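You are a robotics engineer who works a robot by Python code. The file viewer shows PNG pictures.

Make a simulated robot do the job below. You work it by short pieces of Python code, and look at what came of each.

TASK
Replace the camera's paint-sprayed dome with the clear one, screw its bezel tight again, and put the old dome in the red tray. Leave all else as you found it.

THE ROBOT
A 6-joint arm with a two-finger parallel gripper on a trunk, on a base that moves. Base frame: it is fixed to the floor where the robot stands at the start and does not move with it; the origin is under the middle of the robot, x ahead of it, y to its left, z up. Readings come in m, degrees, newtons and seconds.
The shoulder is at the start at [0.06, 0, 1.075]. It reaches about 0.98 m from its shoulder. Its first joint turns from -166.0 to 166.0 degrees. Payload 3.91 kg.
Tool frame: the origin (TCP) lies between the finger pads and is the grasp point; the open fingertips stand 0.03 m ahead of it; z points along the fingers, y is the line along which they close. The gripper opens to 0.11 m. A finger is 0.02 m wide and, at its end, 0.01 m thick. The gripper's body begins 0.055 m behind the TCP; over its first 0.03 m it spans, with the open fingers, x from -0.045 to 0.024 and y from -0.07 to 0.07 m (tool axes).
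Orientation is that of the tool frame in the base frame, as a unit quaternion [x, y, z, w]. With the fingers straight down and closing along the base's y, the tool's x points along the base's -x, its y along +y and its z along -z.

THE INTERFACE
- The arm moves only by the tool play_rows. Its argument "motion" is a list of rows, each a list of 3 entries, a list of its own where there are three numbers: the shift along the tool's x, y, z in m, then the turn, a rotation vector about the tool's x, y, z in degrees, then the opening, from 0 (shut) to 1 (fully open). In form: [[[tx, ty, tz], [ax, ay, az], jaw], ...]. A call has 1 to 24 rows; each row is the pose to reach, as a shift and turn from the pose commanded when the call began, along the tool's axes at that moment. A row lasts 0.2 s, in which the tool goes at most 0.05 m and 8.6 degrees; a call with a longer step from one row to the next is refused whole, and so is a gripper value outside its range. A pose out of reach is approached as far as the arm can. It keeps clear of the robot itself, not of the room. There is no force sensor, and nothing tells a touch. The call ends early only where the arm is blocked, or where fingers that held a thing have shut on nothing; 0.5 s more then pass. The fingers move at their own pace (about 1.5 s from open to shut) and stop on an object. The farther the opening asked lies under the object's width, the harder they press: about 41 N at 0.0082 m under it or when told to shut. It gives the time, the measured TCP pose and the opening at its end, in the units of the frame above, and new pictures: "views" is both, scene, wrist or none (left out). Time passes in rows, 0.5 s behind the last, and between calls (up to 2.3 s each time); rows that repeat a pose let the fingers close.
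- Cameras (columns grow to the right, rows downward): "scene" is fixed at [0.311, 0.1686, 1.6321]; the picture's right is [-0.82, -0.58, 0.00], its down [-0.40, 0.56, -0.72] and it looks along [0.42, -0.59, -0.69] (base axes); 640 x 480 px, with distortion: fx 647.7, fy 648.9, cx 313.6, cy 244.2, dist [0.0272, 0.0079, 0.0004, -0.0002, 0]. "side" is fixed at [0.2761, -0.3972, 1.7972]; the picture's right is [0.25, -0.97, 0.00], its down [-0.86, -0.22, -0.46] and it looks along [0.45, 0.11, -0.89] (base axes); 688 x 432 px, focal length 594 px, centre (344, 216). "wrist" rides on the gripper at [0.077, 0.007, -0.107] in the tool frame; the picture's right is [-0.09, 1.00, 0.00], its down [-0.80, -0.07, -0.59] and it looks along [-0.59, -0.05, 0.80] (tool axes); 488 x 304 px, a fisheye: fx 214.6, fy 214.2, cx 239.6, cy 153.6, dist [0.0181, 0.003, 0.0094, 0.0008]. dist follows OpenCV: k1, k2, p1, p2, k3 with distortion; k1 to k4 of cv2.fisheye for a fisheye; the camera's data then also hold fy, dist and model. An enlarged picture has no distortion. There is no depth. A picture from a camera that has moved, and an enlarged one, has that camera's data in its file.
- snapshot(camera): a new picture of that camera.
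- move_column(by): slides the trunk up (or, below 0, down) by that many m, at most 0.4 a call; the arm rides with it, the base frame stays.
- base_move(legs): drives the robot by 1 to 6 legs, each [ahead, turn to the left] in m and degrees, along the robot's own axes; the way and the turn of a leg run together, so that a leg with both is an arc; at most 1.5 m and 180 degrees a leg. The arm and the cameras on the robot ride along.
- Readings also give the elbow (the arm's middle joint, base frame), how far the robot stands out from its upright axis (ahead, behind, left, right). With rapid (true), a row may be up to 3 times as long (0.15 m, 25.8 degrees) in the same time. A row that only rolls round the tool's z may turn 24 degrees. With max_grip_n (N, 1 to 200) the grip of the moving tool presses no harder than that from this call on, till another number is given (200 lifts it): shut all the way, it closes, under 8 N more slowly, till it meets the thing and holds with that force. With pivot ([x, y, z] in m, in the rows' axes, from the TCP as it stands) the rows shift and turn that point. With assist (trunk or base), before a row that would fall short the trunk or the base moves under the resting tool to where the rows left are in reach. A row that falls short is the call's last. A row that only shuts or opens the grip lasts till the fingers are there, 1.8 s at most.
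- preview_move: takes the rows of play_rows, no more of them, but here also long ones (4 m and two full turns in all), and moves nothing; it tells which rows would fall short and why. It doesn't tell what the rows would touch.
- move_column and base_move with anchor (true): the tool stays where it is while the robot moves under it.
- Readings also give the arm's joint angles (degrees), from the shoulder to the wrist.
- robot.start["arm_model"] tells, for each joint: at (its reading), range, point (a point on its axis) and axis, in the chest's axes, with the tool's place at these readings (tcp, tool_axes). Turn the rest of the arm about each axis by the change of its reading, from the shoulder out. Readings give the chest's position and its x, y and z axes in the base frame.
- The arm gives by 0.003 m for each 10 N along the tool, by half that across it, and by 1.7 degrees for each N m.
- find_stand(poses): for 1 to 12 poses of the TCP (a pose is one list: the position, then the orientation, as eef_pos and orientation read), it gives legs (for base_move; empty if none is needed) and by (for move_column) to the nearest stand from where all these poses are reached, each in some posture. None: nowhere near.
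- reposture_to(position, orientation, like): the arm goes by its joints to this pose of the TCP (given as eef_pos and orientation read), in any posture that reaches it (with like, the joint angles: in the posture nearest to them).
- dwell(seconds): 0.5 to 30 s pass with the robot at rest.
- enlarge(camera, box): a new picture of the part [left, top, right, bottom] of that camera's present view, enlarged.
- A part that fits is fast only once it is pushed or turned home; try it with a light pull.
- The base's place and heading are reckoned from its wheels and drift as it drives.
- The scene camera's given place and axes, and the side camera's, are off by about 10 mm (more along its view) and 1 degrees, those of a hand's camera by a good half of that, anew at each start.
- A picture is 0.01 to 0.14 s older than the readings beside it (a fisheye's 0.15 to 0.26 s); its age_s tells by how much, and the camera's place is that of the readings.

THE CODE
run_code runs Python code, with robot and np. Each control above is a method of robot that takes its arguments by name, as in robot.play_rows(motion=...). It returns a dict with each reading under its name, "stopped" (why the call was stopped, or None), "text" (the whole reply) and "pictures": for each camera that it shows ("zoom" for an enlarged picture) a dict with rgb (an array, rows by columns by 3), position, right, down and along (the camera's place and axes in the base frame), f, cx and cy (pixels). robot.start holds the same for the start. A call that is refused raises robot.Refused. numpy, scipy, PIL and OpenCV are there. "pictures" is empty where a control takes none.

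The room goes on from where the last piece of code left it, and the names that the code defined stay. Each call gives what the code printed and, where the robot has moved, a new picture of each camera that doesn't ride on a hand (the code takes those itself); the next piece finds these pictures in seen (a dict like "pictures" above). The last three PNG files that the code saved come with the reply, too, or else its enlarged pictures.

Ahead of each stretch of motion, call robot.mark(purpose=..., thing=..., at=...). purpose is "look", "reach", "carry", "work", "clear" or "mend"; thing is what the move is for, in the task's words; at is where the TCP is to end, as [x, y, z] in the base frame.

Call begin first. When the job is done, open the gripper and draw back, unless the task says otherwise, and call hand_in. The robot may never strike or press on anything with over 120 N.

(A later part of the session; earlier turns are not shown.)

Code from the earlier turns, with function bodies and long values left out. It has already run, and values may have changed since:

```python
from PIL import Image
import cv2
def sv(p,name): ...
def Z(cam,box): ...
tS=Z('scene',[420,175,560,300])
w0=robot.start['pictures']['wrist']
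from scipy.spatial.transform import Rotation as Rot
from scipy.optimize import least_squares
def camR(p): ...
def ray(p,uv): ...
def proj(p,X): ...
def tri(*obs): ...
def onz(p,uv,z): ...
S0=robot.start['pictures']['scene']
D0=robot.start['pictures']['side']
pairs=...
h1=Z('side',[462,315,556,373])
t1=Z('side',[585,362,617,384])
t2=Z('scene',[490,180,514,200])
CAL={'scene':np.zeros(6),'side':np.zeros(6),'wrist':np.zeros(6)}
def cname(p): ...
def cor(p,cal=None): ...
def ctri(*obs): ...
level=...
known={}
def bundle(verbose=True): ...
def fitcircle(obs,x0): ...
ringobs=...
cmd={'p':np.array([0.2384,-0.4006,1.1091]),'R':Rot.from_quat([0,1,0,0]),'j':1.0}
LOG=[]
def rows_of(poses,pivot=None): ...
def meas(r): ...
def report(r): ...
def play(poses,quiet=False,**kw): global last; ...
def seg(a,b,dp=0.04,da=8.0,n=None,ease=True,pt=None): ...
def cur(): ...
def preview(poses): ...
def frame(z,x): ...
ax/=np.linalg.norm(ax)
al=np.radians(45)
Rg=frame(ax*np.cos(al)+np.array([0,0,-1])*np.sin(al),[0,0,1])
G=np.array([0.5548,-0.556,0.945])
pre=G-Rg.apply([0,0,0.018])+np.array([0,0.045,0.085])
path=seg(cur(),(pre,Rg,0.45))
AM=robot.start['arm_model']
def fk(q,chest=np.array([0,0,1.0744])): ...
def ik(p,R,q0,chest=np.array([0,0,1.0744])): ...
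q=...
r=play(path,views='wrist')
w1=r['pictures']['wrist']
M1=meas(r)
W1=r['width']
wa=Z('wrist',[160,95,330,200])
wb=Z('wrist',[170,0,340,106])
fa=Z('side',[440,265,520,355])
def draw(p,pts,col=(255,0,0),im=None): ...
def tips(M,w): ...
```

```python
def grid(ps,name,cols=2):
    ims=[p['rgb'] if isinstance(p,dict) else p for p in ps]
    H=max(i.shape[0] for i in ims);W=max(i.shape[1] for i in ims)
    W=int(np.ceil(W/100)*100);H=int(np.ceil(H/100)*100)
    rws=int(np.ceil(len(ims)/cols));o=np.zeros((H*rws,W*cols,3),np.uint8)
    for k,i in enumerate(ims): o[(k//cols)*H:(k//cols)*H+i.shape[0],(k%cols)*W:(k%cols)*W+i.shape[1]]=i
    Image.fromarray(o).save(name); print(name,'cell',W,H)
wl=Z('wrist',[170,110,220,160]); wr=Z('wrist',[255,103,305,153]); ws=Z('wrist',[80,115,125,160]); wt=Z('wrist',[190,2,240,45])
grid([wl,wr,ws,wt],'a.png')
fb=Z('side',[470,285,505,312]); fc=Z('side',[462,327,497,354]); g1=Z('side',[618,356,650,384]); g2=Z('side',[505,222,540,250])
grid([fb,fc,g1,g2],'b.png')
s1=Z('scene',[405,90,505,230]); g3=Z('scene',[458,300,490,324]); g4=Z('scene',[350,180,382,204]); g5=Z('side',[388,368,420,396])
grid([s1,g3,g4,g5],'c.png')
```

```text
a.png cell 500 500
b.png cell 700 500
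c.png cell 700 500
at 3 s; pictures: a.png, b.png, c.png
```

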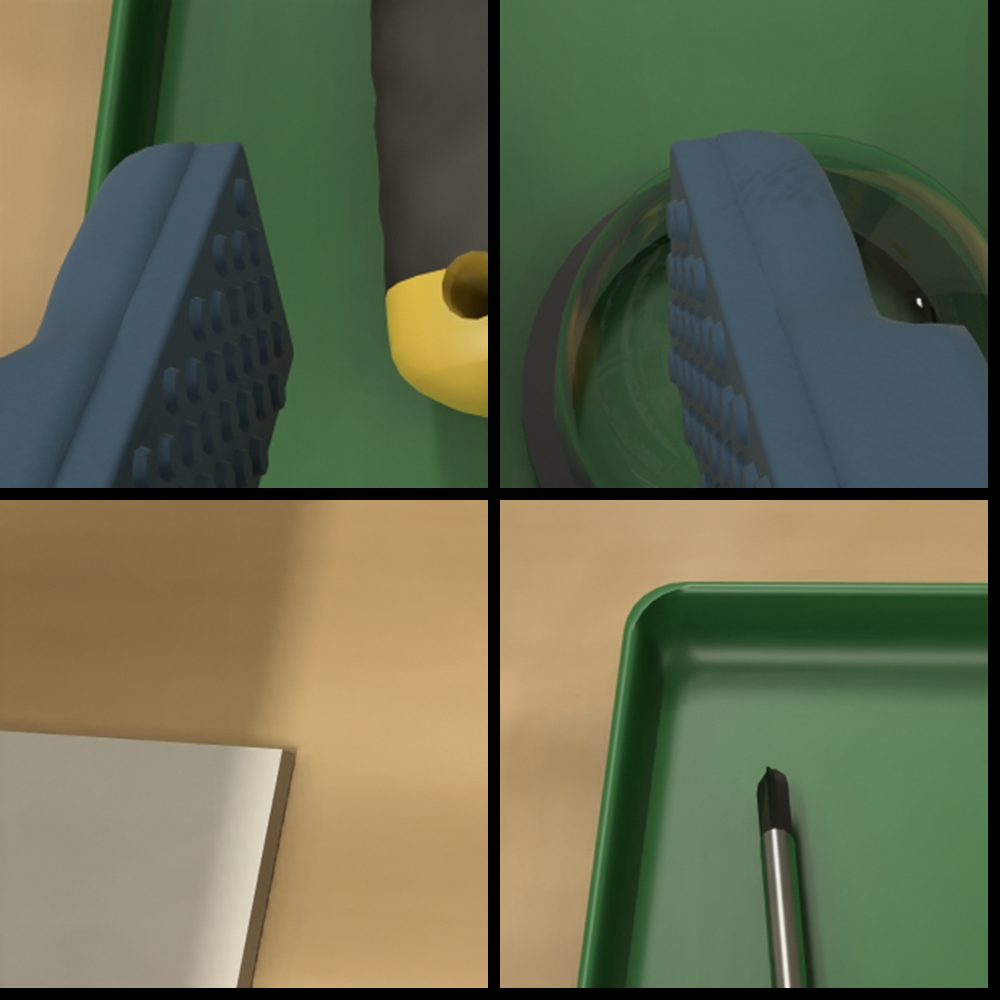

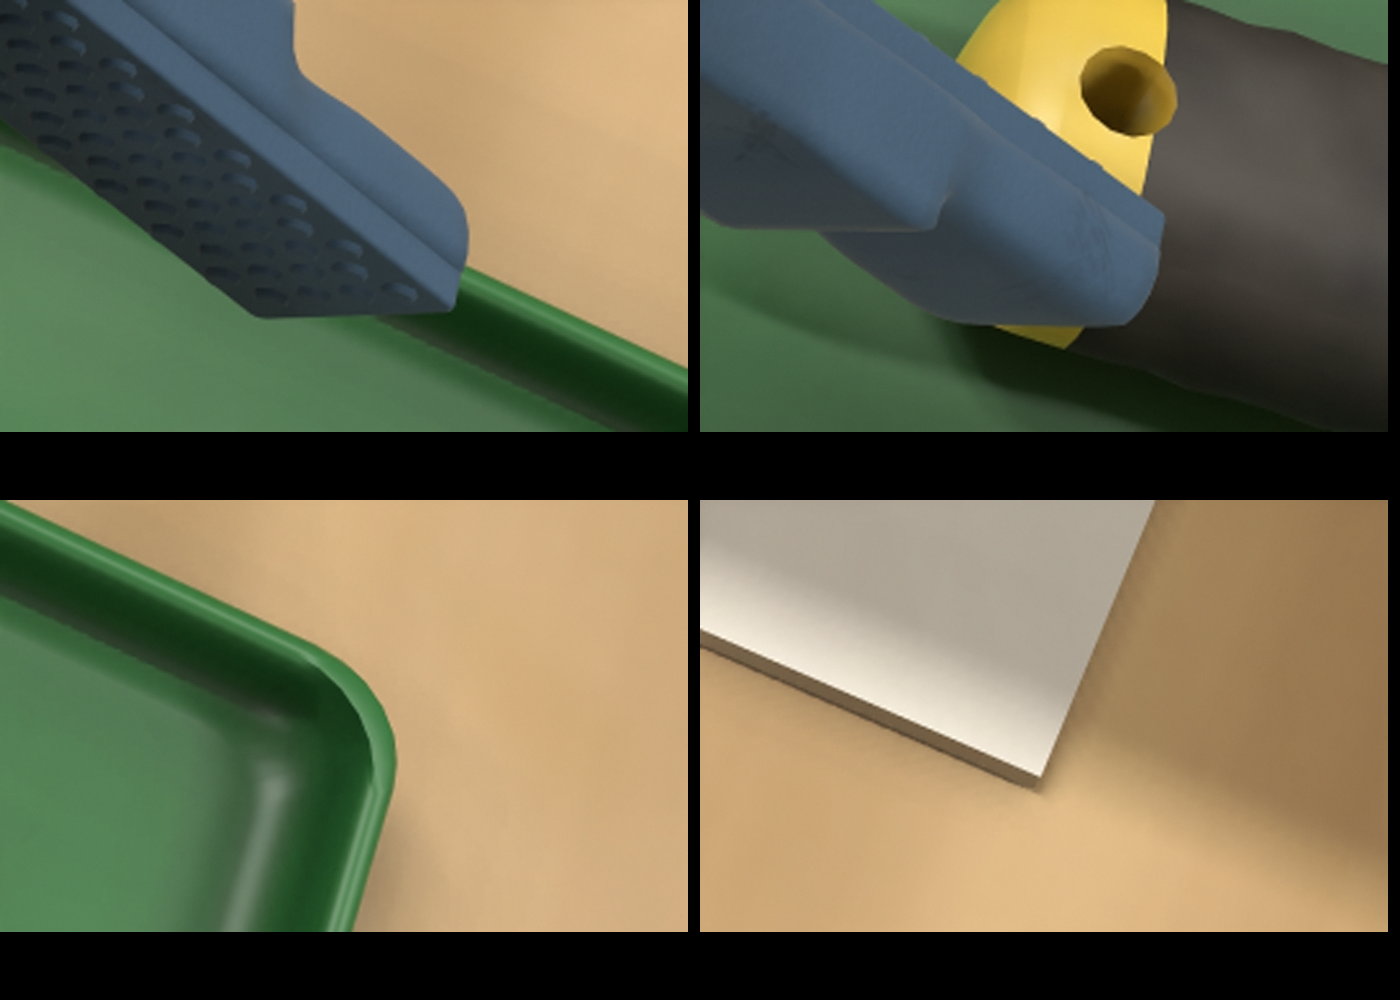

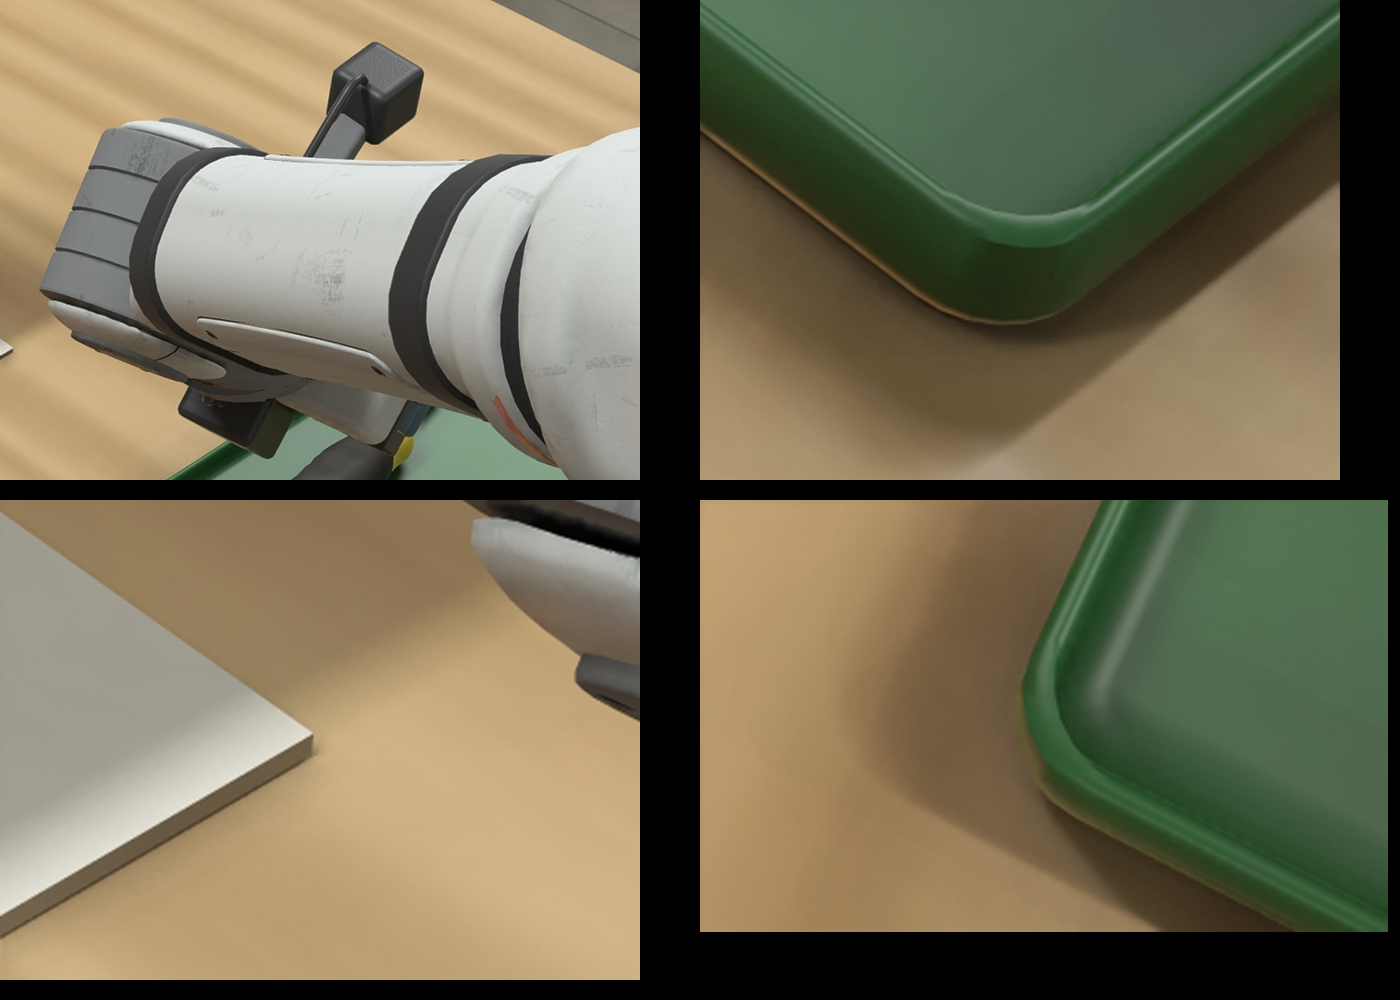

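```python
def tp(M,v): return M[0]+M[1].apply(v)
hw=W1/2+0.0007
pairs['fLp']=((wl,(243,142)),(fb,(456,311))); known['fLp']=(tp(M1,[0.01,-hw,0.03]),0.0005)
pairs['fLm']=((wl,(295,352)),(fb,(256,319))); known['fLm']=(tp(M1,[-0.01,-hw,0.03]),0.0005)
pairs['fRp']=((wr,(171,141)),(fc,(467,211))); known['fRp']=(tp(M1,[0.01,hw,0.03]),0.0005)
M0=meas(robot.start)
pairs['f0L']=((w0,(306/2-.25,256/2-.25)),); known['f0L']=(tp(M0,[0.01,-0.0557,0.03]),0.0005)
pairs['f0R']=((w0,(634/2-.25,226/2-.25)),); known['f0R']=(tp(M0,[0.01,0.0557,0.03]),0.0005)
pairs['stand2']=((g4,(313,235)),(g2,(342,277)),(ws,(283,249)))
pairs['tip']=((t2,(1060-688,193)),(t1,(484,271)),(wt,(270,267)))
pairs['shaftend']=((t2,(1000-688,254)),(t1,(314,218)),(wt,(276,332)))
pairs['hhole']=((tS,(166,229)),(fc,(428,91)),(wa,(176,222.5)))
pairs['gtray2']=((S0,(504,171.5)),(g1,(368,207)),(wt,(148,100)))
pairs['gtray3']=((g3,(318,230)),(g5,(348,240)),(w0,(464/2,383/2)))
P=bundle()
print(fitcircle(ringobs,[0.49,-0.51,0.95,0.033]))
```

```text
{'scene': array([-0.0007,  0.0058, -0.0174, -0.0223, -0.0218, -0.0214]), 'side': array([ 0.0016,  0.0062,  0.0049,  0.0015, -0.0033, -0.0042]), 'wrist': array([ 0.0016, -0.0054,  0.0137, -0.002 ,  0.0108,  0.0244])} 36.392927810747835
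screwA [ 0.6239 -0.1809  0.944 ] [0. 0.]
screwB [ 0.6371 -0.2737  0.9441] [0.0001 0.0001]
hole1 [ 0.6823 -0.1376  0.9112] [0.0002 0.0002]
hole2 [ 0.6866 -0.168   0.9112] [0. 0.]
pl_nl [ 0.5413 -0.1379  0.8998] [0.0003 0.0003]
pl_nr [ 0.5698 -0.3386  0.8999] [0.0003 0.0003]
pl_fr [ 0.7197 -0.3167  0.8998] [0.0001 0.0001]
lab1 [ 0.7121 -0.3029  0.8999] [0.0001 0.0001]
lab2 [ 0.6958 -0.3058  0.8999] [0.0001 0.0001]
lab3 [ 0.6988 -0.2124  0.8999] [0.0001 0.0001]
blk1 [ 0.6893 -0.1209  0.9111] [0.0006 0.0006]
blk2 [ 0.6702 -0.124   0.9111] [0.0004 0.0004]
blk3 [ 0.6982 -0.1817  0.9112] [0.0003 0.0003]
tip [ 0.5625 -0.7297  0.9011] [0.0001 0.     0.0001]
shaftend [ 0.5628 -0.7134  0.9035] [0.0003 0.0002 0.0005]
hhole [ 0.573  -0.537   0.9265] [0.0004 0.0006 0.0008]
stand1 [ 0.8527 -0.164   0.8921] [0.0003 0.0003]
stand2 [ 0.7586 -0.5798  0.8921] [0.0001 0.0003 0.0003]
stand3 [ 0.7989 -0.5881  1.1591] [0.0004 0.0004]
stand4 [ 0.8938 -0.1712  1.1591] [0.0013 0.0013]
gtray1 [ 0.6459 -0.4759  0.9054] [0.0004 0.0004]
gtray2 [ 0.581  -0.7644  0.9054] [0.0008 0.0002 0.0008]
gtray3 [ 0.4756 -0.4372  0.9054] [0.0006 0.0023 0.0022]
red [ 0.69   -0.0044  0.9111] [0.0008 0.0008]
fLp [ 0.5787 -0.5274  1.0301] [0.0001 0.0001]
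fLm [ 0.5796 -0.5137  1.016 ] [0.0002 0.0002]
fRp [ 0.5277 -0.5243  1.03  ] [0.0004 0.0004]
f0L [ 0.2282 -0.4563  1.079 ] 
f0R [ 0.2285 -0.345   1.0791] 
(array([ 0.5014, -0.5247,  0.9011,  0.0341]), np.float64(0.0004560815254347067))
at 3 s; pictures: none, as the robot has not moved
```

```python
for uv in [(70,165),(185,89),(140,250),(340,137),(300,300),(477,199),(442,324),(585,298)]: print(uv,onz(cor(h1),uv,P['hhole'][2]-0.016))
G=np.array([0.568,-0.558,0.911])
p2=G-Rg.apply([0,0,0.018])+np.array([0,0.02,0.062])
robot.mark(purpose='reach',thing='screwdriver',at=[float(x) for x in p2])
r=play(seg(cur(),(p2,Rg,0.45),dp=0.018),views='wrist')
w2=r['pictures']['wrist']; M2=meas(r); W2=r['width']
Image.fromarray(w2['rgb']).resize((976,608),Image.LANCZOS).save('c.png')
def ZX(cam,X,h,base=None):
    base=base or {'scene':S0,'side':D0}.get(cam) or robot.snapshot(camera='wrist')['pictures']['wrist']
    u,v=proj(cor(base),X); H,W=base['rgb'].shape[:2]
    a=1 if cam=='wrist' else W/H
    b=[max(0,int(u-h*a)),max(0,int(v-h)),min(W,int(u+h*a)),min(H,int(v+h))]
    return Z(cam,b)
print([proj(cor(w2),P[k]) for k in ('hhole','stand2','tip','shaftend')])
```

```text
(70, 165) [ 0.5668 -0.5212  0.9105]
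(185, 89) [ 0.5888 -0.5418  0.9105]
(140, 250) [ 0.5528 -0.5378  0.9105]
(340, 137) [ 0.5867 -0.5743  0.9105]
(300, 300) [ 0.5508 -0.5708  0.9105]
(477, 199) [ 0.5808 -0.6033  0.9105]
(442, 324) [ 0.5532 -0.5993  0.9105]
(585, 298) [ 0.5658 -0.6268  0.9105]
t 4.1 p [ 0.5688 -0.5258  0.986 ] err mm [ 0.1 -0.5  0.3] rot(tool) [-0.13 -0.1   0.06] w 0.0495 q [36.4, 47.3, 0.0, 78.6, -59.4, 43.2, -81.8] 
[array([233.8589, 155.2598]), array([ 85.8716, 147.1273]), array([223.456 ,   7.5541]), array([224.4559,  14.706 ])]
at 4 s; pictures: scene, side, c.png
```

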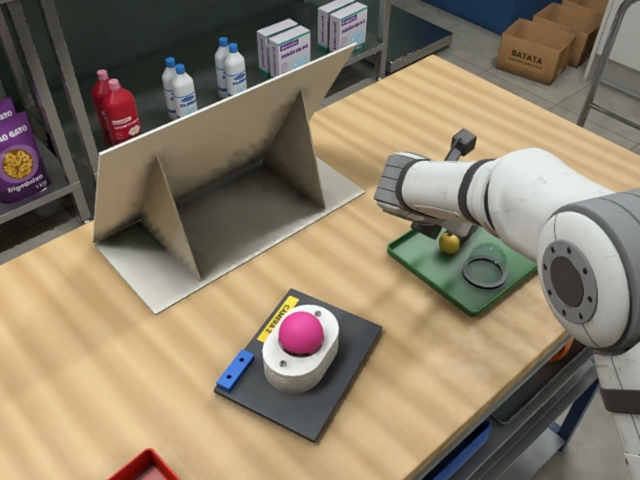

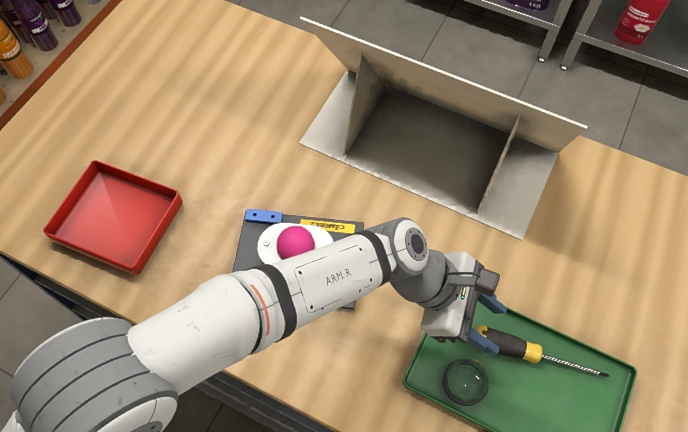

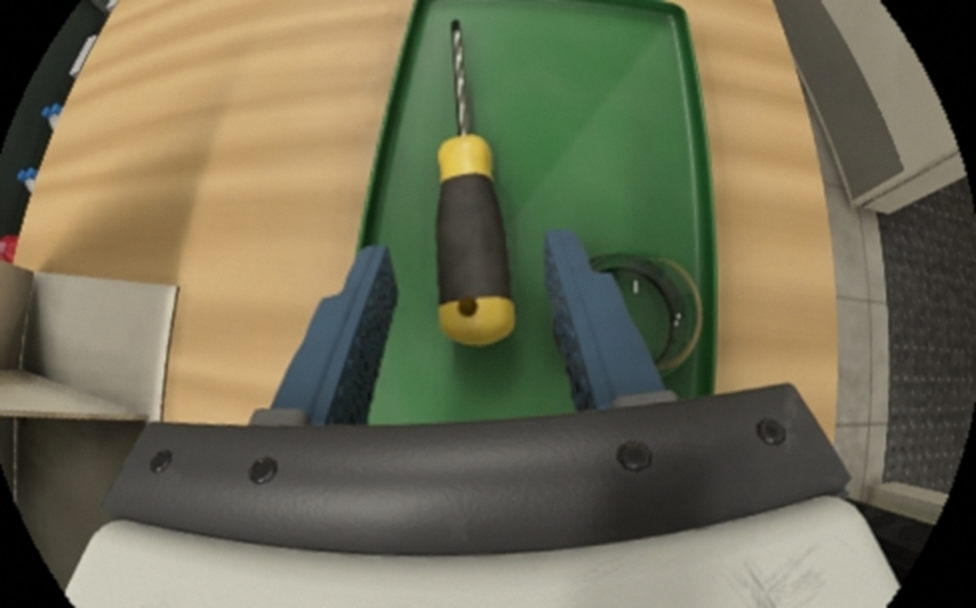

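```python
x1=ZX('wrist',P['hhole'],28,w2);x2=ZX('wrist',P['stand2'],22,w2);x3=Z('wrist',[205,0,250,42]);x4=Z('wrist',[200,55,275,180])
grid([x1,x2,x3,x4],'a.png')
y1=ZX('side',tp(M2,[0,-0.025,0.025]),14);y2=ZX('side',tp(M2,[0,0.025,0.025]),14);y3=Z('scene',[405,205,485,265]);y4=ZX('scene',P['stand1'],12)
grid([y1,y2,y3,y4],'b.png')
y5=ZX('side',P['stand1'],14);y6=ZX('side',P['stand3'],14);y7=ZX('scene',P['stand3'],14);y8=ZX('side',P['stand4'],14);y9=ZX('scene',P['stand4'],14)
grid([y5,y6,y7,y8,y9],'c.png')
```

```text
a.png cell 500 500
b.png cell 700 500
c.png cell 700 500
at 4 s; pictures: a.png, b.png, c.png
```

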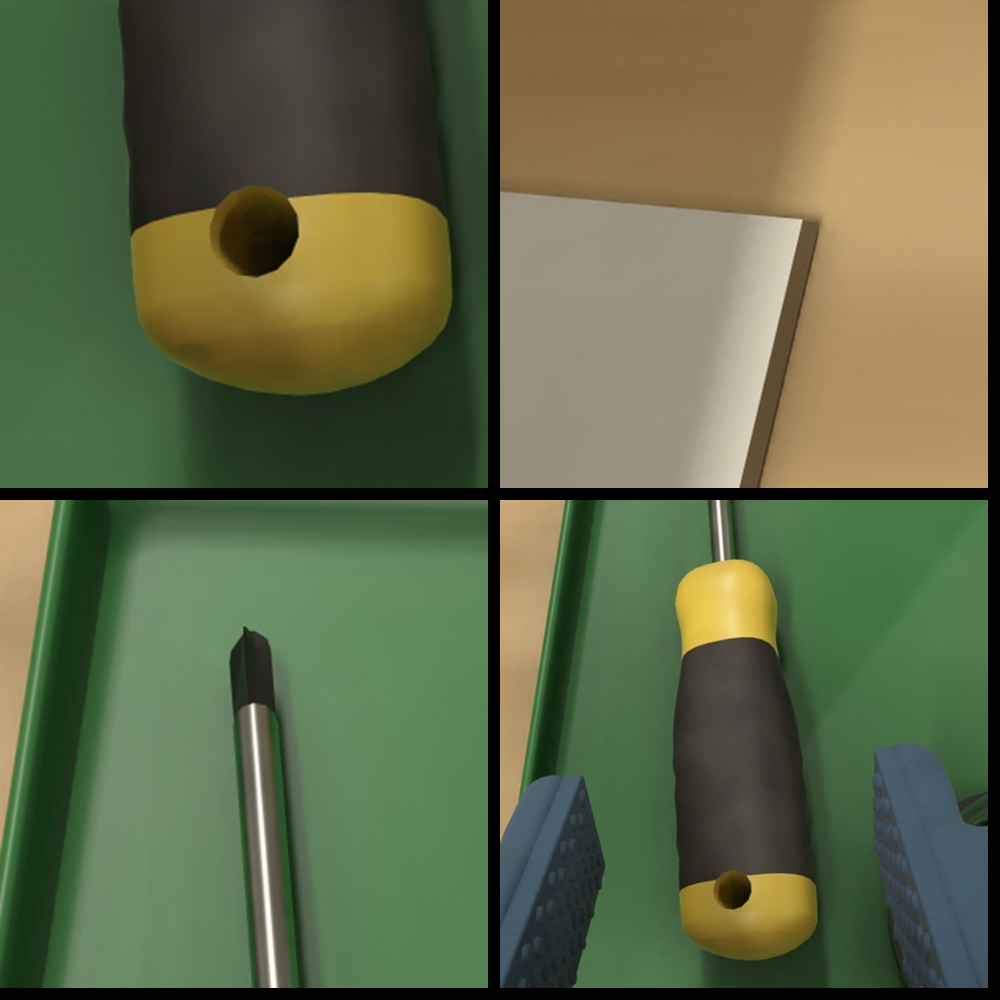

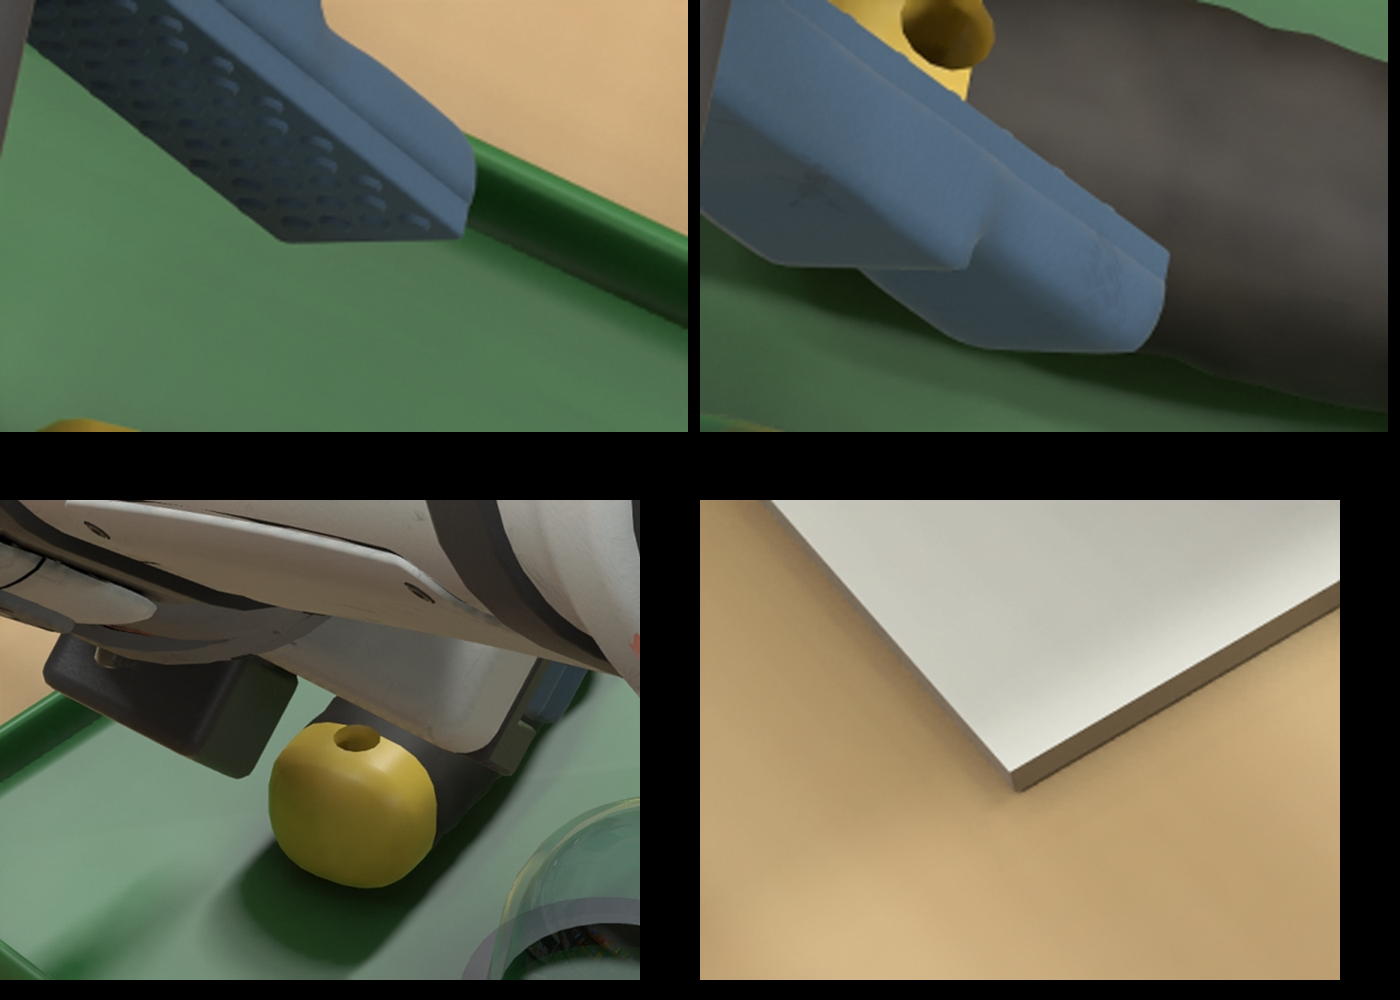

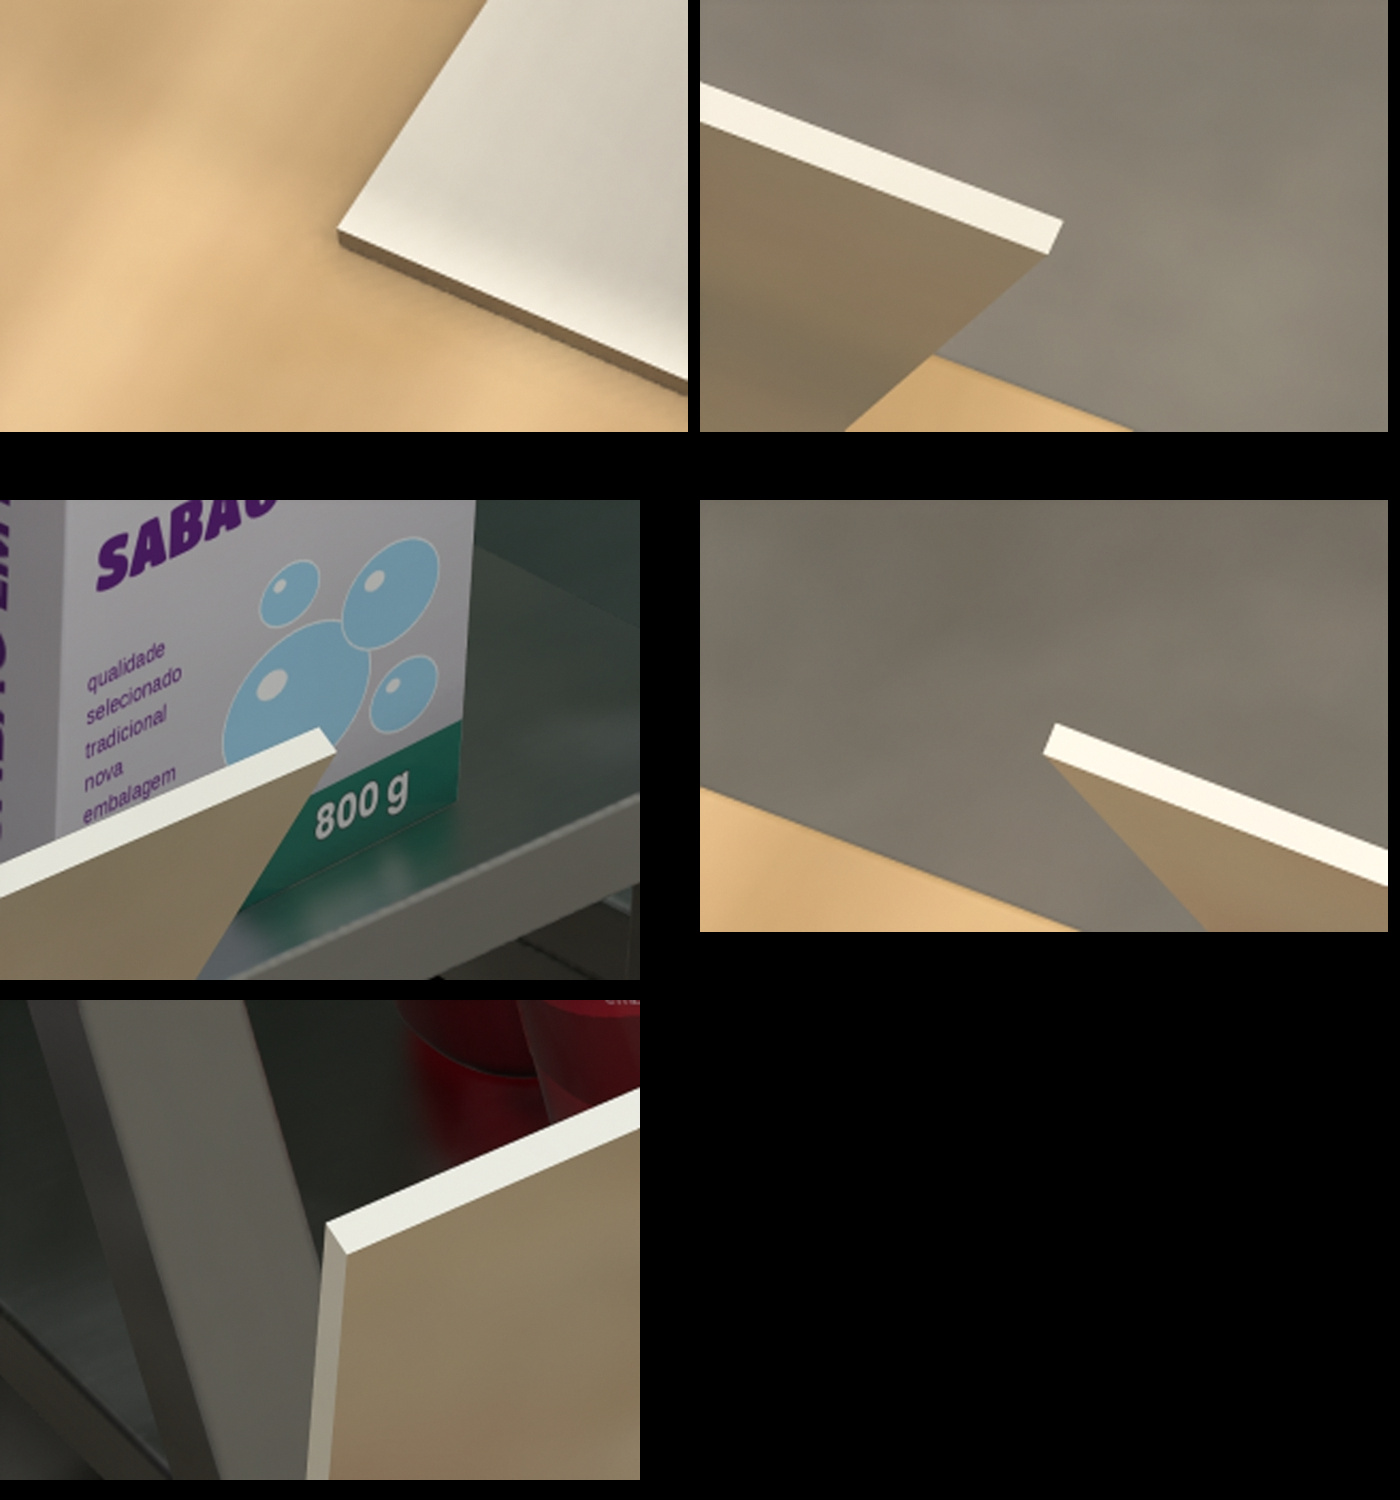

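```python
pairs['hhole']=((y3,(358,238)),(fc,(428,91)),(wa,(176,222.5)),(x1,(255,231)))
pairs['stand2']+=((x2,(302,220)),)
pairs['tip']+=((x3,(249,131)),)
pairs['shaftend']+=((x3,(257,209)),)
pairs['stand1']=((y4,(310,272)),(y5,(337,229)))
pairs['stand3']=((y7,(336,252)),(y6,(348,254)))
pairs['stand4']=((y9,(347,254)),(y8,(343,253)))
pairs['f2Lp']=((y1,(463,238)),); known['f2Lp']=(tp(M2,[0.01,-hw,0.03]),0.0005)
pairs['f2Lm']=((y1,(283,243)),); known['f2Lm']=(tp(M2,[-0.01,-hw,0.03]),0.0005)
pairs['f2Rp']=((y2,(471,251)),); known['f2Rp']=(tp(M2,[0.01,hw,0.03]),0.0005)
pairs['gtray3']=pairs['gtray3'][:2]
P=bundle()
print(fitcircle(ringobs,[0.49,-0.51,0.95,0.033]))
zc=P['hhole'][2]-0.016
for uv in [(180,393),(316,385),(174,260),(301,255),(182,157),(278,155),(250,460),(224,63)]: print(uv,onz(cor(x4),uv,zc))
print(ctri((h1,(585,298)),(tS,(281,142)),(x4,(224,62))))
```

```text
{'scene': array([-0.0236,  0.0024, -0.0218, -0.0285, -0.0022, -0.0157]), 'side': array([-0.0013, -0.0124, -0.0014, -0.015 ,  0.0006,  0.0124]), 'wrist': array([-0.0027, -0.0063,  0.0104, -0.0108,  0.0367,  0.0237])} 111.68345979258564
screwA [ 0.6309 -0.1771  0.9383] [0.0001 0.0001]
screwB [ 0.6427 -0.2714  0.9383] [0.0001 0.0001]
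hole1 [ 0.6901 -0.1342  0.9048] [0.0002 0.0002]
hole2 [ 0.694  -0.1651  0.9048] [0. 0.]
pl_nl [ 0.5478 -0.1321  0.8932] [0. 0.]
pl_nr [ 0.5731 -0.3363  0.8932] [0.0002 0.0002]
pl_fr [ 0.7247 -0.3164  0.8932] [0.0002 0.0002]
lab1 [ 0.7172 -0.3023  0.8932] [0.0001 0.0001]
lab2 [ 0.7008 -0.3049  0.8932] [0.0001 0.0001]
lab3 [ 0.7054 -0.2103  0.8932] [0.0001 0.0001]
blk1 [ 0.6974 -0.1174  0.9048] [0.0005 0.0005]
blk2 [ 0.6782 -0.1202  0.9048] [0.0004 0.0004]
blk3 [ 0.7053 -0.1791  0.9048] [0.0003 0.0003]
tip [ 0.5594 -0.7347  0.8929] [0.0005 0.001  0.0016 0.0029]
shaftend [ 0.5598 -0.7179  0.8956] [0.0008 0.0007 0.0017 0.0024]
hhole [ 0.5728 -0.5382  0.9204] [0.0002 0.0003 0.0004 0.0007]
stand1 [ 0.8619 -0.1624  0.8825] [0.0001 0.0001]
stand2 [ 0.7605 -0.585   0.8825] [0.0006 0.0014 0.0037 0.002 ]
stand3 [ 0.8037 -0.5944  1.1526] [0. 0.]
stand4 [ 0.9046 -0.1721  1.1525] [0.0001 0.0001]
gtray1 [ 0.6483 -0.4774  0.8973] [0.0004 0.0004]
gtray2 [ 0.5782 -0.7704  0.8973] [0.0005 0.0001 0.0005]
gtray3 [ 0.476  -0.4353  0.8974] [0.0009 0.0009]
red [0.6998 0.0005 0.9057] [0.0009 0.0009]
fLp [ 0.5798 -0.5277  1.0299] [0. 0.]
fLm [ 0.5805 -0.5135  1.0158] [0. 0.]
fRp [ 0.5279 -0.5245  1.0306] [0.0001 0.0001]
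f0L [ 0.2282 -0.4565  1.0791] 
f0R [ 0.2283 -0.3448  1.0791] 
f2Lp [ 0.5922 -0.5554  0.9716] 
f2Lm [ 0.5928 -0.5415  0.9576] 
f2Rp [ 0.5407 -0.5524  0.9716] 
(array([ 0.5008, -0.5247,  0.8943,  0.0346]), np.float64(0.0004314585317559197))
(180, 393) [ 0.5869 -0.5419  0.9044]
(316, 385) [ 0.5515 -0.5387  0.9044]
(174, 260) [ 0.5837 -0.5777  0.9044]
(301, 255) [ 0.55   -0.5738  0.9044]
(182, 157) [ 0.5777 -0.606   0.9044]
(278, 155) [ 0.5519 -0.6024  0.9044]
(250, 460) [ 0.5713 -0.522   0.9044]
(224, 63) [ 0.5626 -0.6312  0.9044]
(array([ 0.5625, -0.6284,  0.909 ]), [0.00040934271181154855, 0.0005536662368109718, 0.0003284975117131081])
at 4 s; pictures: none, as the robot has not moved
```

```python
ST=[(M0,w0['position']),(M1,w1['position']),(M2,w2['position'])]
def station(p):
    d=[np.linalg.norm(np.array(p['position'])-s[1]) for s in ST]; i=int(np.argmin(d)); return i if d[i]<0.0015 else None
toolpts={'fLp':(1,1,-1,W1),'fLm':(1,-1,-1,W1),'fRp':(1,1,1,W1),'f0L':(0,1,-1,0.1099),'f0R':(0,1,1,0.1099),'f2Lp':(2,1,-1,W2),'f2Lm':(2,-1,-1,W2),'f2Rp':(2,1,1,W2)}
FS={'scene':0.,'side':0.,'wrist':0.}; SE={}
def cor(p,cal=None,fs=None,se=None):
    n=cname(p); c=(cal or CAL)[n]; fs=fs or FS; se=SE if se is None else se
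    R=camR(p); U,_,Vt=np.linalg.svd(R); R=U@Vt
    q=dict(p); pos=np.array(p['position'])+R@c[:3]
    R2=R@Rot.from_rotvec(c[3:]).as_matrix()
    if n=='wrist':
        i=station(p)
        if i is not None and i in se:
            E=Rot.from_rotvec(se[i][3:]).as_matrix(); o=ST[i][0][0]
            pos=o+E@(pos-o)+se[i][:3]; R2=E@R2
    q['position']=pos; q['right'],q['down'],q['along']=R2.T
    q['f']=p['f']*(1+fs[n])
    if 'fy' in p: q['fy']=p['fy']*(1+fs[n])
    return q
def bundle(verbose=True,sf=0.003,sp=0.0007,sa=0.003):
    global FG
    names=[k for k in pairs if k not in toolpts]; ns=len(ST)
    X0=np.array([ctri(*pairs[k])[0] for k in names])
    def un(x):
        return {'scene':x[:6],'side':x[6:12],'wrist':x[12:18]},dict(zip(('scene','side','wrist'),x[18:21])),x[21:24],dict(enumerate(x[24:24+6*ns].reshape(-1,6))),dict(zip(names,x[24+6*ns:].reshape(-1,3)))
    def res(x):
        cal,fs,fg,se,X=un(x); r=[]
        for k,s in (('scene',1),('side',1),('wrist',0.6)):
            r+=list(cal[k]/(s*np.array([.007,.007,.014,.012,.012,.012])))+[fs[k]/sf]
        r+=list(fg/0.0007)
        for i in se: r+=list(se[i]/np.array([sp]*3+[sa]*3))
        for k,(i,sx,sy,w) in toolpts.items():
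            M=ST[i][0]; X[k]=M[0]+se[i][:3]+Rot.from_rotvec(se[i][3:]).apply(M[1].apply([sx*(0.01+fg[0]),sy*(w/2+0.0007+fg[1]),0.03+fg[2]]))
        for k in pairs:
            for p,uv in pairs[k]:
                sig=1.0 if p['f']<1000 else (1.5 if p['f']<4000 else 2.5)
                if k in('tip','shaftend','gtray2','gtray3'): sig*=2
                r+=list((proj(cor(p,cal,fs,se),X[k])-uv)/sig)
        for g in level:
            z=np.array([X[k][2] for k in g]); r+=list((z-z.mean())/0.0003)
        return np.array(r)
    s=least_squares(res,np.r_[CAL['scene'],CAL['side'],CAL['wrist'],np.zeros(6+6*ns),X0.ravel()],loss='soft_l1',f_scale=2,x_scale=0.01,max_nfev=15)
    cal,fs,fg,se,X=un(s.x); CAL.update(cal);FS.update(fs);SE.clear();SE.update(se);FG=fg
    print(CAL,FS,fg,SE,s.cost)
    if verbose:
        for k in names: print(k,X[k],np.round(ctri(*pairs[k])[1],4))
    return X
import time;t=time.time()
P=bundle();print(time.time()-t)
zc=P['hhole'][2]-0.016
for uv in [(180,393),(316,385),(174,260),(301,255),(182,157),(278,155),(250,460),(224,63)]: print(uv,onz(cor(x4),uv,zc))
print(ctri((h1,(585,298)),(tS,(281,142)),(x4,(224,62))))
print(fitcircle(ringobs,[0.49,-0.51,0.95,0.033]))
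```

```text
{'scene': array([-0.0045,  0.0084, -0.0137, -0.0186, -0.0173, -0.0161]), 'side': array([-0.0024,  0.0027,  0.0027, -0.0012,  0.0017,  0.0002]), 'wrist': array([ 0.0025, -0.0045,  0.012 ,  0.0034,  0.0055,  0.0148])} {'scene': np.float64(-0.0013380983872949526), 'side': np.float64(0.00029392665907472683), 'wrist': np.float64(0.0009082285941121426)} [-0.0002  0.0004 -0.0001] {0: array([ 0.,  0., -0., -0., -0., -0.]), 1: array([ 0.0006, -0.0003, -0.0004,  0.004 ,  0.0056, -0.0158]), 2: array([-0.0006,  0.0002,  0.0005, -0.0047, -0.0035,  0.0092])} 62.05199170596282
screwA [ 0.6249 -0.1811  0.9453] [0. 0.]
screwB [ 0.6377 -0.2739  0.9454] [0. 0.]
hole1 [ 0.6833 -0.1384  0.9129] [0.0002 0.0002]
hole2 [ 0.6875 -0.1688  0.9129] [0.0001 0.0001]
pl_nl [ 0.5428 -0.1377  0.9011] [0. 0.]
pl_nr [ 0.5701 -0.3384  0.9011] [0.0001 0.0001]
pl_fr [ 0.72   -0.3177  0.901 ] [0.0002 0.0002]
lab1 [ 0.7125 -0.3038  0.9011] [0.0001 0.0001]
lab2 [ 0.6962 -0.3066  0.9011] [0.0001 0.0001]
lab3 [ 0.6996 -0.2133  0.9011] [0.0001 0.0001]
blk1 [ 0.6903 -0.1217  0.9128] [0.0005 0.0005]
blk2 [ 0.6713 -0.1247  0.9128] [0.0004 0.0004]
blk3 [ 0.6989 -0.1825  0.9128] [0.0003 0.0003]
tip [ 0.5613 -0.7315  0.8999] [0.0003 0.0001 0.0005 0.0008]
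shaftend [ 0.5616 -0.7151  0.9028] [0.0003 0.0002 0.0008 0.0003]
hhole [ 0.5726 -0.5382  0.9264] [0.0003 0.0007 0.001  0.0008]
stand1 [ 0.8533 -0.1644  0.893 ] [0. 0.]
stand2 [ 0.7578 -0.5815  0.893 ] [0.0001 0.0003 0.0007 0.0003]
stand3 [ 0.7965 -0.5898  1.1596] [0. 0.]
stand4 [ 0.8914 -0.1729  1.1597] [0.0001 0.0001]
gtray1 [ 0.646  -0.4769  0.9053] [0.0004 0.0004]
gtray2 [ 0.5794 -0.7662  0.9053] [0.0009 0.0002 0.0009]
gtray3 [ 0.4755 -0.4369  0.9053] [0.0009 0.0009]
red [ 0.6914 -0.0057  0.9135] [0.0009 0.0009]
4.192737102508545
(180, 393) [ 0.5869 -0.5422  0.9104]
(316, 385) [ 0.5526 -0.5396  0.9104]
(174, 260) [ 0.5846 -0.5771  0.9104]
(301, 255) [ 0.5519 -0.5737  0.9104]
(182, 157) [ 0.5794 -0.6049  0.9104]
(278, 155) [ 0.5542 -0.6016  0.9104]
(250, 460) [ 0.5714 -0.5231  0.9104]
(224, 63) [ 0.5653 -0.6298  0.9104]
(array([ 0.5638, -0.6272,  0.9149]), [0.0006001349343453651, 0.001189824122317909, 0.001308889543233438])
(array([ 0.5011, -0.5249,  0.9008,  0.0342]), np.float64(0.0005034469163778879))
at 4 s; pictures: none, as the robot has not moved
```

```python
for c,r_ in LOG:
    p,R=fk(r_['joint angles'],np.array(r_['chest position'])); pm,Rm=meas(r_)
    print((p-pm)*1000,np.degrees((Rm*R.inv()).as_rotvec()),np.degrees((Rm*c['R'].inv()).as_rotvec()))
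for w,M in ((w0,M0),(w1,M1),(w2,M2)):
    print(M[1].inv().apply(w['position']-M[0]),(M[1].inv()*Rot.from_matrix(camR(w))).as_rotvec(degrees=True))
print(robot.snapshot(camera='wrist')['text'])
# re-check of zoom geometry against the whole fisheye picture
for p,uv in ((x1,(255,231)),(x2,(302,220)),(x3,(249,131))):
    o,d=ray(p,uv);print(proj(w2,o+d)*2)
for p,uv in ((wa,(176,222.5)),(ws,(283,249)),(wt,(270,267)),(wl,(243,142)),(wr,(171,141))):
    o,d=ray(p,uv);print(proj(w1,o+d)*2)
```

```text
[-0.4244  0.7202  0.1202] [ 0.0124 -0.081  -0.0128] [0.2558 0.1055 0.0161]
[-0.32    1.2758  0.2682] [-0.1034  0.0337 -0.1328] [ 0.1044  0.0476 -0.1318]
[ 0.0771  0.0065 -0.1072] [-27.5473 -30.1693  91.4556]
[ 0.0767  0.0065 -0.1074] [-27.7278 -30.1726  91.4568]
[ 0.0765  0.0063 -0.1063] [-27.6085 -30.2966  91.378 ]
taken
[468.2997 307.0761]
[176.556  286.6261]
[455.326   19.0912]
[441.2202 277.5833]
[208.258  273.9569]
[432.9356  46.8734]
[388.2923 245.4848]
[544.9431 230.7041]
at 4 s; pictures: none, as the robot has not moved
```

```python
for M,kl,kr,km in ((M1,'fLp','fRp','fLm'),(M2,'f2Lp','f2Rp','f2Lm')):
    L=tp(M,[0.01,-hw,0.03]);R_=tp(M,[0.01,hw,0.03]);Lm=tp(M,[-0.01,-hw,0.03])
    a=onz(cor(pairs[kl][-1][0]),pairs[kl][-1][1],L[2]);b=onz(cor(pairs[kr][-1][0]),pairs[kr][-1][1],R_[2]);c=onz(cor(pairs[km][-1][0]),pairs[km][-1][1],Lm[2])
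    print((a-L)*1000,(b-R_)*1000,(c-Lm)*1000,np.degrees(np.arctan2(*(a-b)[1::-1])-np.arctan2(*(L-R_)[1::-1])),np.linalg.norm(a-b))
```

```text
[ 0.3157 -0.1555  0.    ] [-0.0564 -0.1659  0.    ] [ 0.2381 -0.2807  0.    ] 0.03422775031622035 0.051270996336899875
[0.0945 0.2071 0.    ] [-0.5388 -0.0432  0.    ] [ 0.0572 -0.2142  0.    ] 0.3180167669921864 0.05151885822052309
at 4 s; pictures: none, as the robot has not moved
```

```python
def up(p): return cv2.resize(cv2.cvtColor(p['rgb'],cv2.COLOR_RGB2GRAY),None,fx=3,fy=3,interpolation=cv2.INTER_CUBIC)
for k in ('hhole','stand2','tip','shaftend'):
    ob=[o for o in pairs[k] if cname(o[0])=='wrist']
    print(k,tri(*[(cor(p,se={}),uv) for p,uv in ob]),P[k])
    for p,uv in ob: print('    ',(onz(cor(p,se={}),uv,P[k][2])-P[k])*1000, p['position'],p['right'],p['along'])
print(w1['position'],w1['right'],w1['along'],w2['position'],w2['right'],w2['along'])
```

```text
hhole (array([ 0.5728, -0.5363,  0.9366]), [0.0009931353198703008, 0.0009931353198704518]) [ 0.5726 -0.5382  0.9264]
     [2.1844 0.094  0.    ] [ 0.5497 -0.4766  1.1746] [-0.9914  0.1167 -0.0587] [ 0.0412 -0.1463 -0.9883]
     [ 0.0109 -0.2463  0.    ] [ 0.5638 -0.5046  1.1153] [-0.9913  0.1168 -0.0617] [ 0.044  -0.149  -0.9878]
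stand2 (array([ 0.7986, -0.5969,  0.8462]), [0.0017705461304214716, 0.0017705461304215065]) [ 0.7578 -0.5815  0.893 ]
     [3.0649 3.1245 0.    ] [ 0.5497 -0.4766  1.1746] [-0.9914  0.1167 -0.0587] [ 0.0412 -0.1463 -0.9883]
     [-1.6542 -1.1945  0.    ] [ 0.5638 -0.5046  1.1153] [-0.9913  0.1168 -0.0617] [ 0.044  -0.149  -0.9878]
tip (array([ 0.562 , -0.7186,  0.9125]), [0.003258083130282329, 0.003258083130282437]) [ 0.5613 -0.7315  0.8999]
     [ 4.0046 -2.3168  0.    ] [ 0.5497 -0.4766  1.1746] [-0.9914  0.1167 -0.0587] [ 0.0412 -0.1463 -0.9883]
     [-1.7366  2.6986  0.    ] [ 0.5638 -0.5046  1.1153] [-0.9913  0.1168 -0.0617] [ 0.044  -0.149  -0.9878]
shaftend (array([ 0.5622, -0.6999,  0.919 ]), [0.0030122358484272077, 0.0030122358484272324]) [ 0.5616 -0.7151  0.9028]
     [ 3.991  -2.3873  0.    ] [ 0.5497 -0.4766  1.1746] [-0.9914  0.1167 -0.0587] [ 0.0412 -0.1463 -0.9883]
     [-1.5457  1.8877  0.    ] [ 0.5638 -0.5046  1.1153] [-0.9913  0.1168 -0.0617] [ 0.044  -0.149  -0.9878]
[ 0.5497 -0.4766  1.1746] [-0.9914  0.1167 -0.0587] [ 0.0412 -0.1463 -0.9883] [ 0.5638 -0.5046  1.1153] [-0.9913  0.1168 -0.0617] [ 0.044  -0.149  -0.9878]
at 4 s; pictures: none, as the robot has not moved
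```

```python
STEP={0:np.zeros(6),1:np.r_[path[-1][0]-path[-2][0],(path[-1][1]*path[-2][1].inv()).as_rotvec()],2:np.r_[(p2-pre)/4,0,0,0]}
KAP=[0.15]
_cor=cor
def cor(p,cal=None,fs=None,se=None):
    se=SE if se is None else se
    if cname(p)=='wrist':
        i=station(p)
        if i is not None: se={i:se.get(i,np.zeros(6))-KAP[0]*STEP.get(i,np.zeros(6))}
    return _cor(p,cal,fs,se)
for k in (0.12,0.16,0.2,0.24,0.28):
    KAP[0]=k;print(k);P=bundle(False,sp=0.0005,sa=0.002);print(P['hhole'],P['screwA'],P['stand2'])
```

```text
0.12
{'scene': array([-0.0073,  0.012 , -0.0262, -0.0181, -0.0189, -0.0171]), 'side': array([-0.0015,  0.0014, -0.0067, -0.0011, -0.0024, -0.0013]), 'wrist': array([-0.0024, -0.0057,  0.0119, -0.0016,  0.0173,  0.0062])} {'scene': np.float64(-0.0011521636182094883), 'side': np.float64(0.0003633644867398122), 'wrist': np.float64(0.0023081447666292833)} [-0.0001  0.0005 -0.0001] {0: array([ 0., -0.,  0.,  0., -0.,  0.]), 1: array([ 0.0004, -0.0003, -0.0003, -0.0008, -0.0001, -0.0027]), 2: array([-0.0004,  0.0002,  0.0004,  0.0012,  0.0004,  0.0021])} 60.42410447268613
[ 0.5751 -0.539   0.9199] [ 0.6268 -0.1756  0.9402] [ 0.7622 -0.5816  0.8879]
0.16
{'scene': array([-0.0085,  0.013 , -0.0322, -0.018 , -0.0193, -0.0173]), 'side': array([-0.0012,  0.0004, -0.0111, -0.0013, -0.004 , -0.0015]), 'wrist': array([-0.0039, -0.0059,  0.0118, -0.0026,  0.0201,  0.0034])} {'scene': np.float64(-0.0009763356451754522), 'side': np.float64(0.0002206140489401447), 'wrist': np.float64(0.0026714567768790034)} [-0.      0.0006 -0.0002] {0: array([ 0.,  0.,  0.,  0., -0.,  0.]), 1: array([ 0.0004, -0.0003, -0.0004, -0.0022, -0.0016, -0.0006]), 2: array([-0.0004,  0.0002,  0.0004,  0.003 ,  0.0019,  0.0001])} 72.8239914782164
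[ 0.5758 -0.5392  0.9178] [ 0.6274 -0.1732  0.9388] [ 0.7637 -0.5816  0.8864]
0.2
{'scene': array([-0.01  ,  0.014 , -0.0389, -0.018 , -0.0196, -0.0173]), 'side': array([-0.0011, -0.0007, -0.0162, -0.0015, -0.0056, -0.0015]), 'wrist': array([-0.0055, -0.0061,  0.0115, -0.0034,  0.0229,  0.0008])} {'scene': np.float64(-0.0008312451735363558), 'side': np.float64(6.923324283489823e-05), 'wrist': np.float64(0.0030108126537435292)} [-0.      0.0007 -0.0002] {0: array([-0., -0., -0.,  0., -0.,  0.]), 1: array([ 0.0004, -0.0003, -0.0004, -0.0034, -0.0031,  0.0014]), 2: array([-0.0004,  0.0002,  0.0004,  0.0052,  0.0035, -0.0019])} 92.79603675021235
[ 0.5764 -0.5394  0.9157] [ 0.6282 -0.1705  0.9373] [ 0.7654 -0.5816  0.8848]
0.24
{'scene': array([-0.0116,  0.015 , -0.0453, -0.018 , -0.0197, -0.0171]), 'side': array([-0.0011, -0.0018, -0.0211, -0.0017, -0.0069, -0.0014]), 'wrist': array([-0.007 , -0.0062,  0.0113, -0.004 ,  0.0258, -0.002 ])} {'scene': np.float64(-0.0007196960560233808), 'side': np.float64(-3.4618264375757736e-05), 'wrist': np.float64(0.003283317415414132)} [ 0.      0.0008 -0.0002] {0: array([ 0.,  0., -0., -0.,  0., -0.]), 1: array([ 0.0004, -0.0003, -0.0004, -0.0043, -0.0046,  0.0035]), 2: array([-0.0004,  0.0002,  0.0004,  0.008 ,  0.005 , -0.0044])} 118.29747607099884
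[ 0.5771 -0.5395  0.9137] [ 0.629  -0.1679  0.9357] [ 0.7671 -0.5817  0.8832]
0.28
{'scene': array([-0.0134,  0.016 , -0.0516, -0.0181, -0.0197, -0.0169]), 'side': array([-0.0012, -0.0028, -0.026 , -0.0018, -0.0082, -0.0012]), 'wrist': array([-0.0085, -0.0063,  0.0111, -0.0041,  0.0288, -0.005 ])} {'scene': np.float64(-0.0006294461690108415), 'side': np.float64(-7.91285608140275e-05), 'wrist': np.float64(0.0035042491180559006)} [ 0.0001  0.0009 -0.0002] {0: array([ 0.,  0., -0., -0.,  0.,  0.]), 1: array([ 0.0004, -0.0002, -0.0004, -0.0048, -0.006 ,  0.0058]), 2: array([-0.0004,  0.0001,  0.0004,  0.0113,  0.0065, -0.0077])} 147.1080589391831
[ 0.5777 -0.5395  0.9116] [ 0.6299 -0.1653  0.9341] [ 0.7687 -0.5819  0.8814]
at 4 s; pictures: none, as the robot has not moved
```

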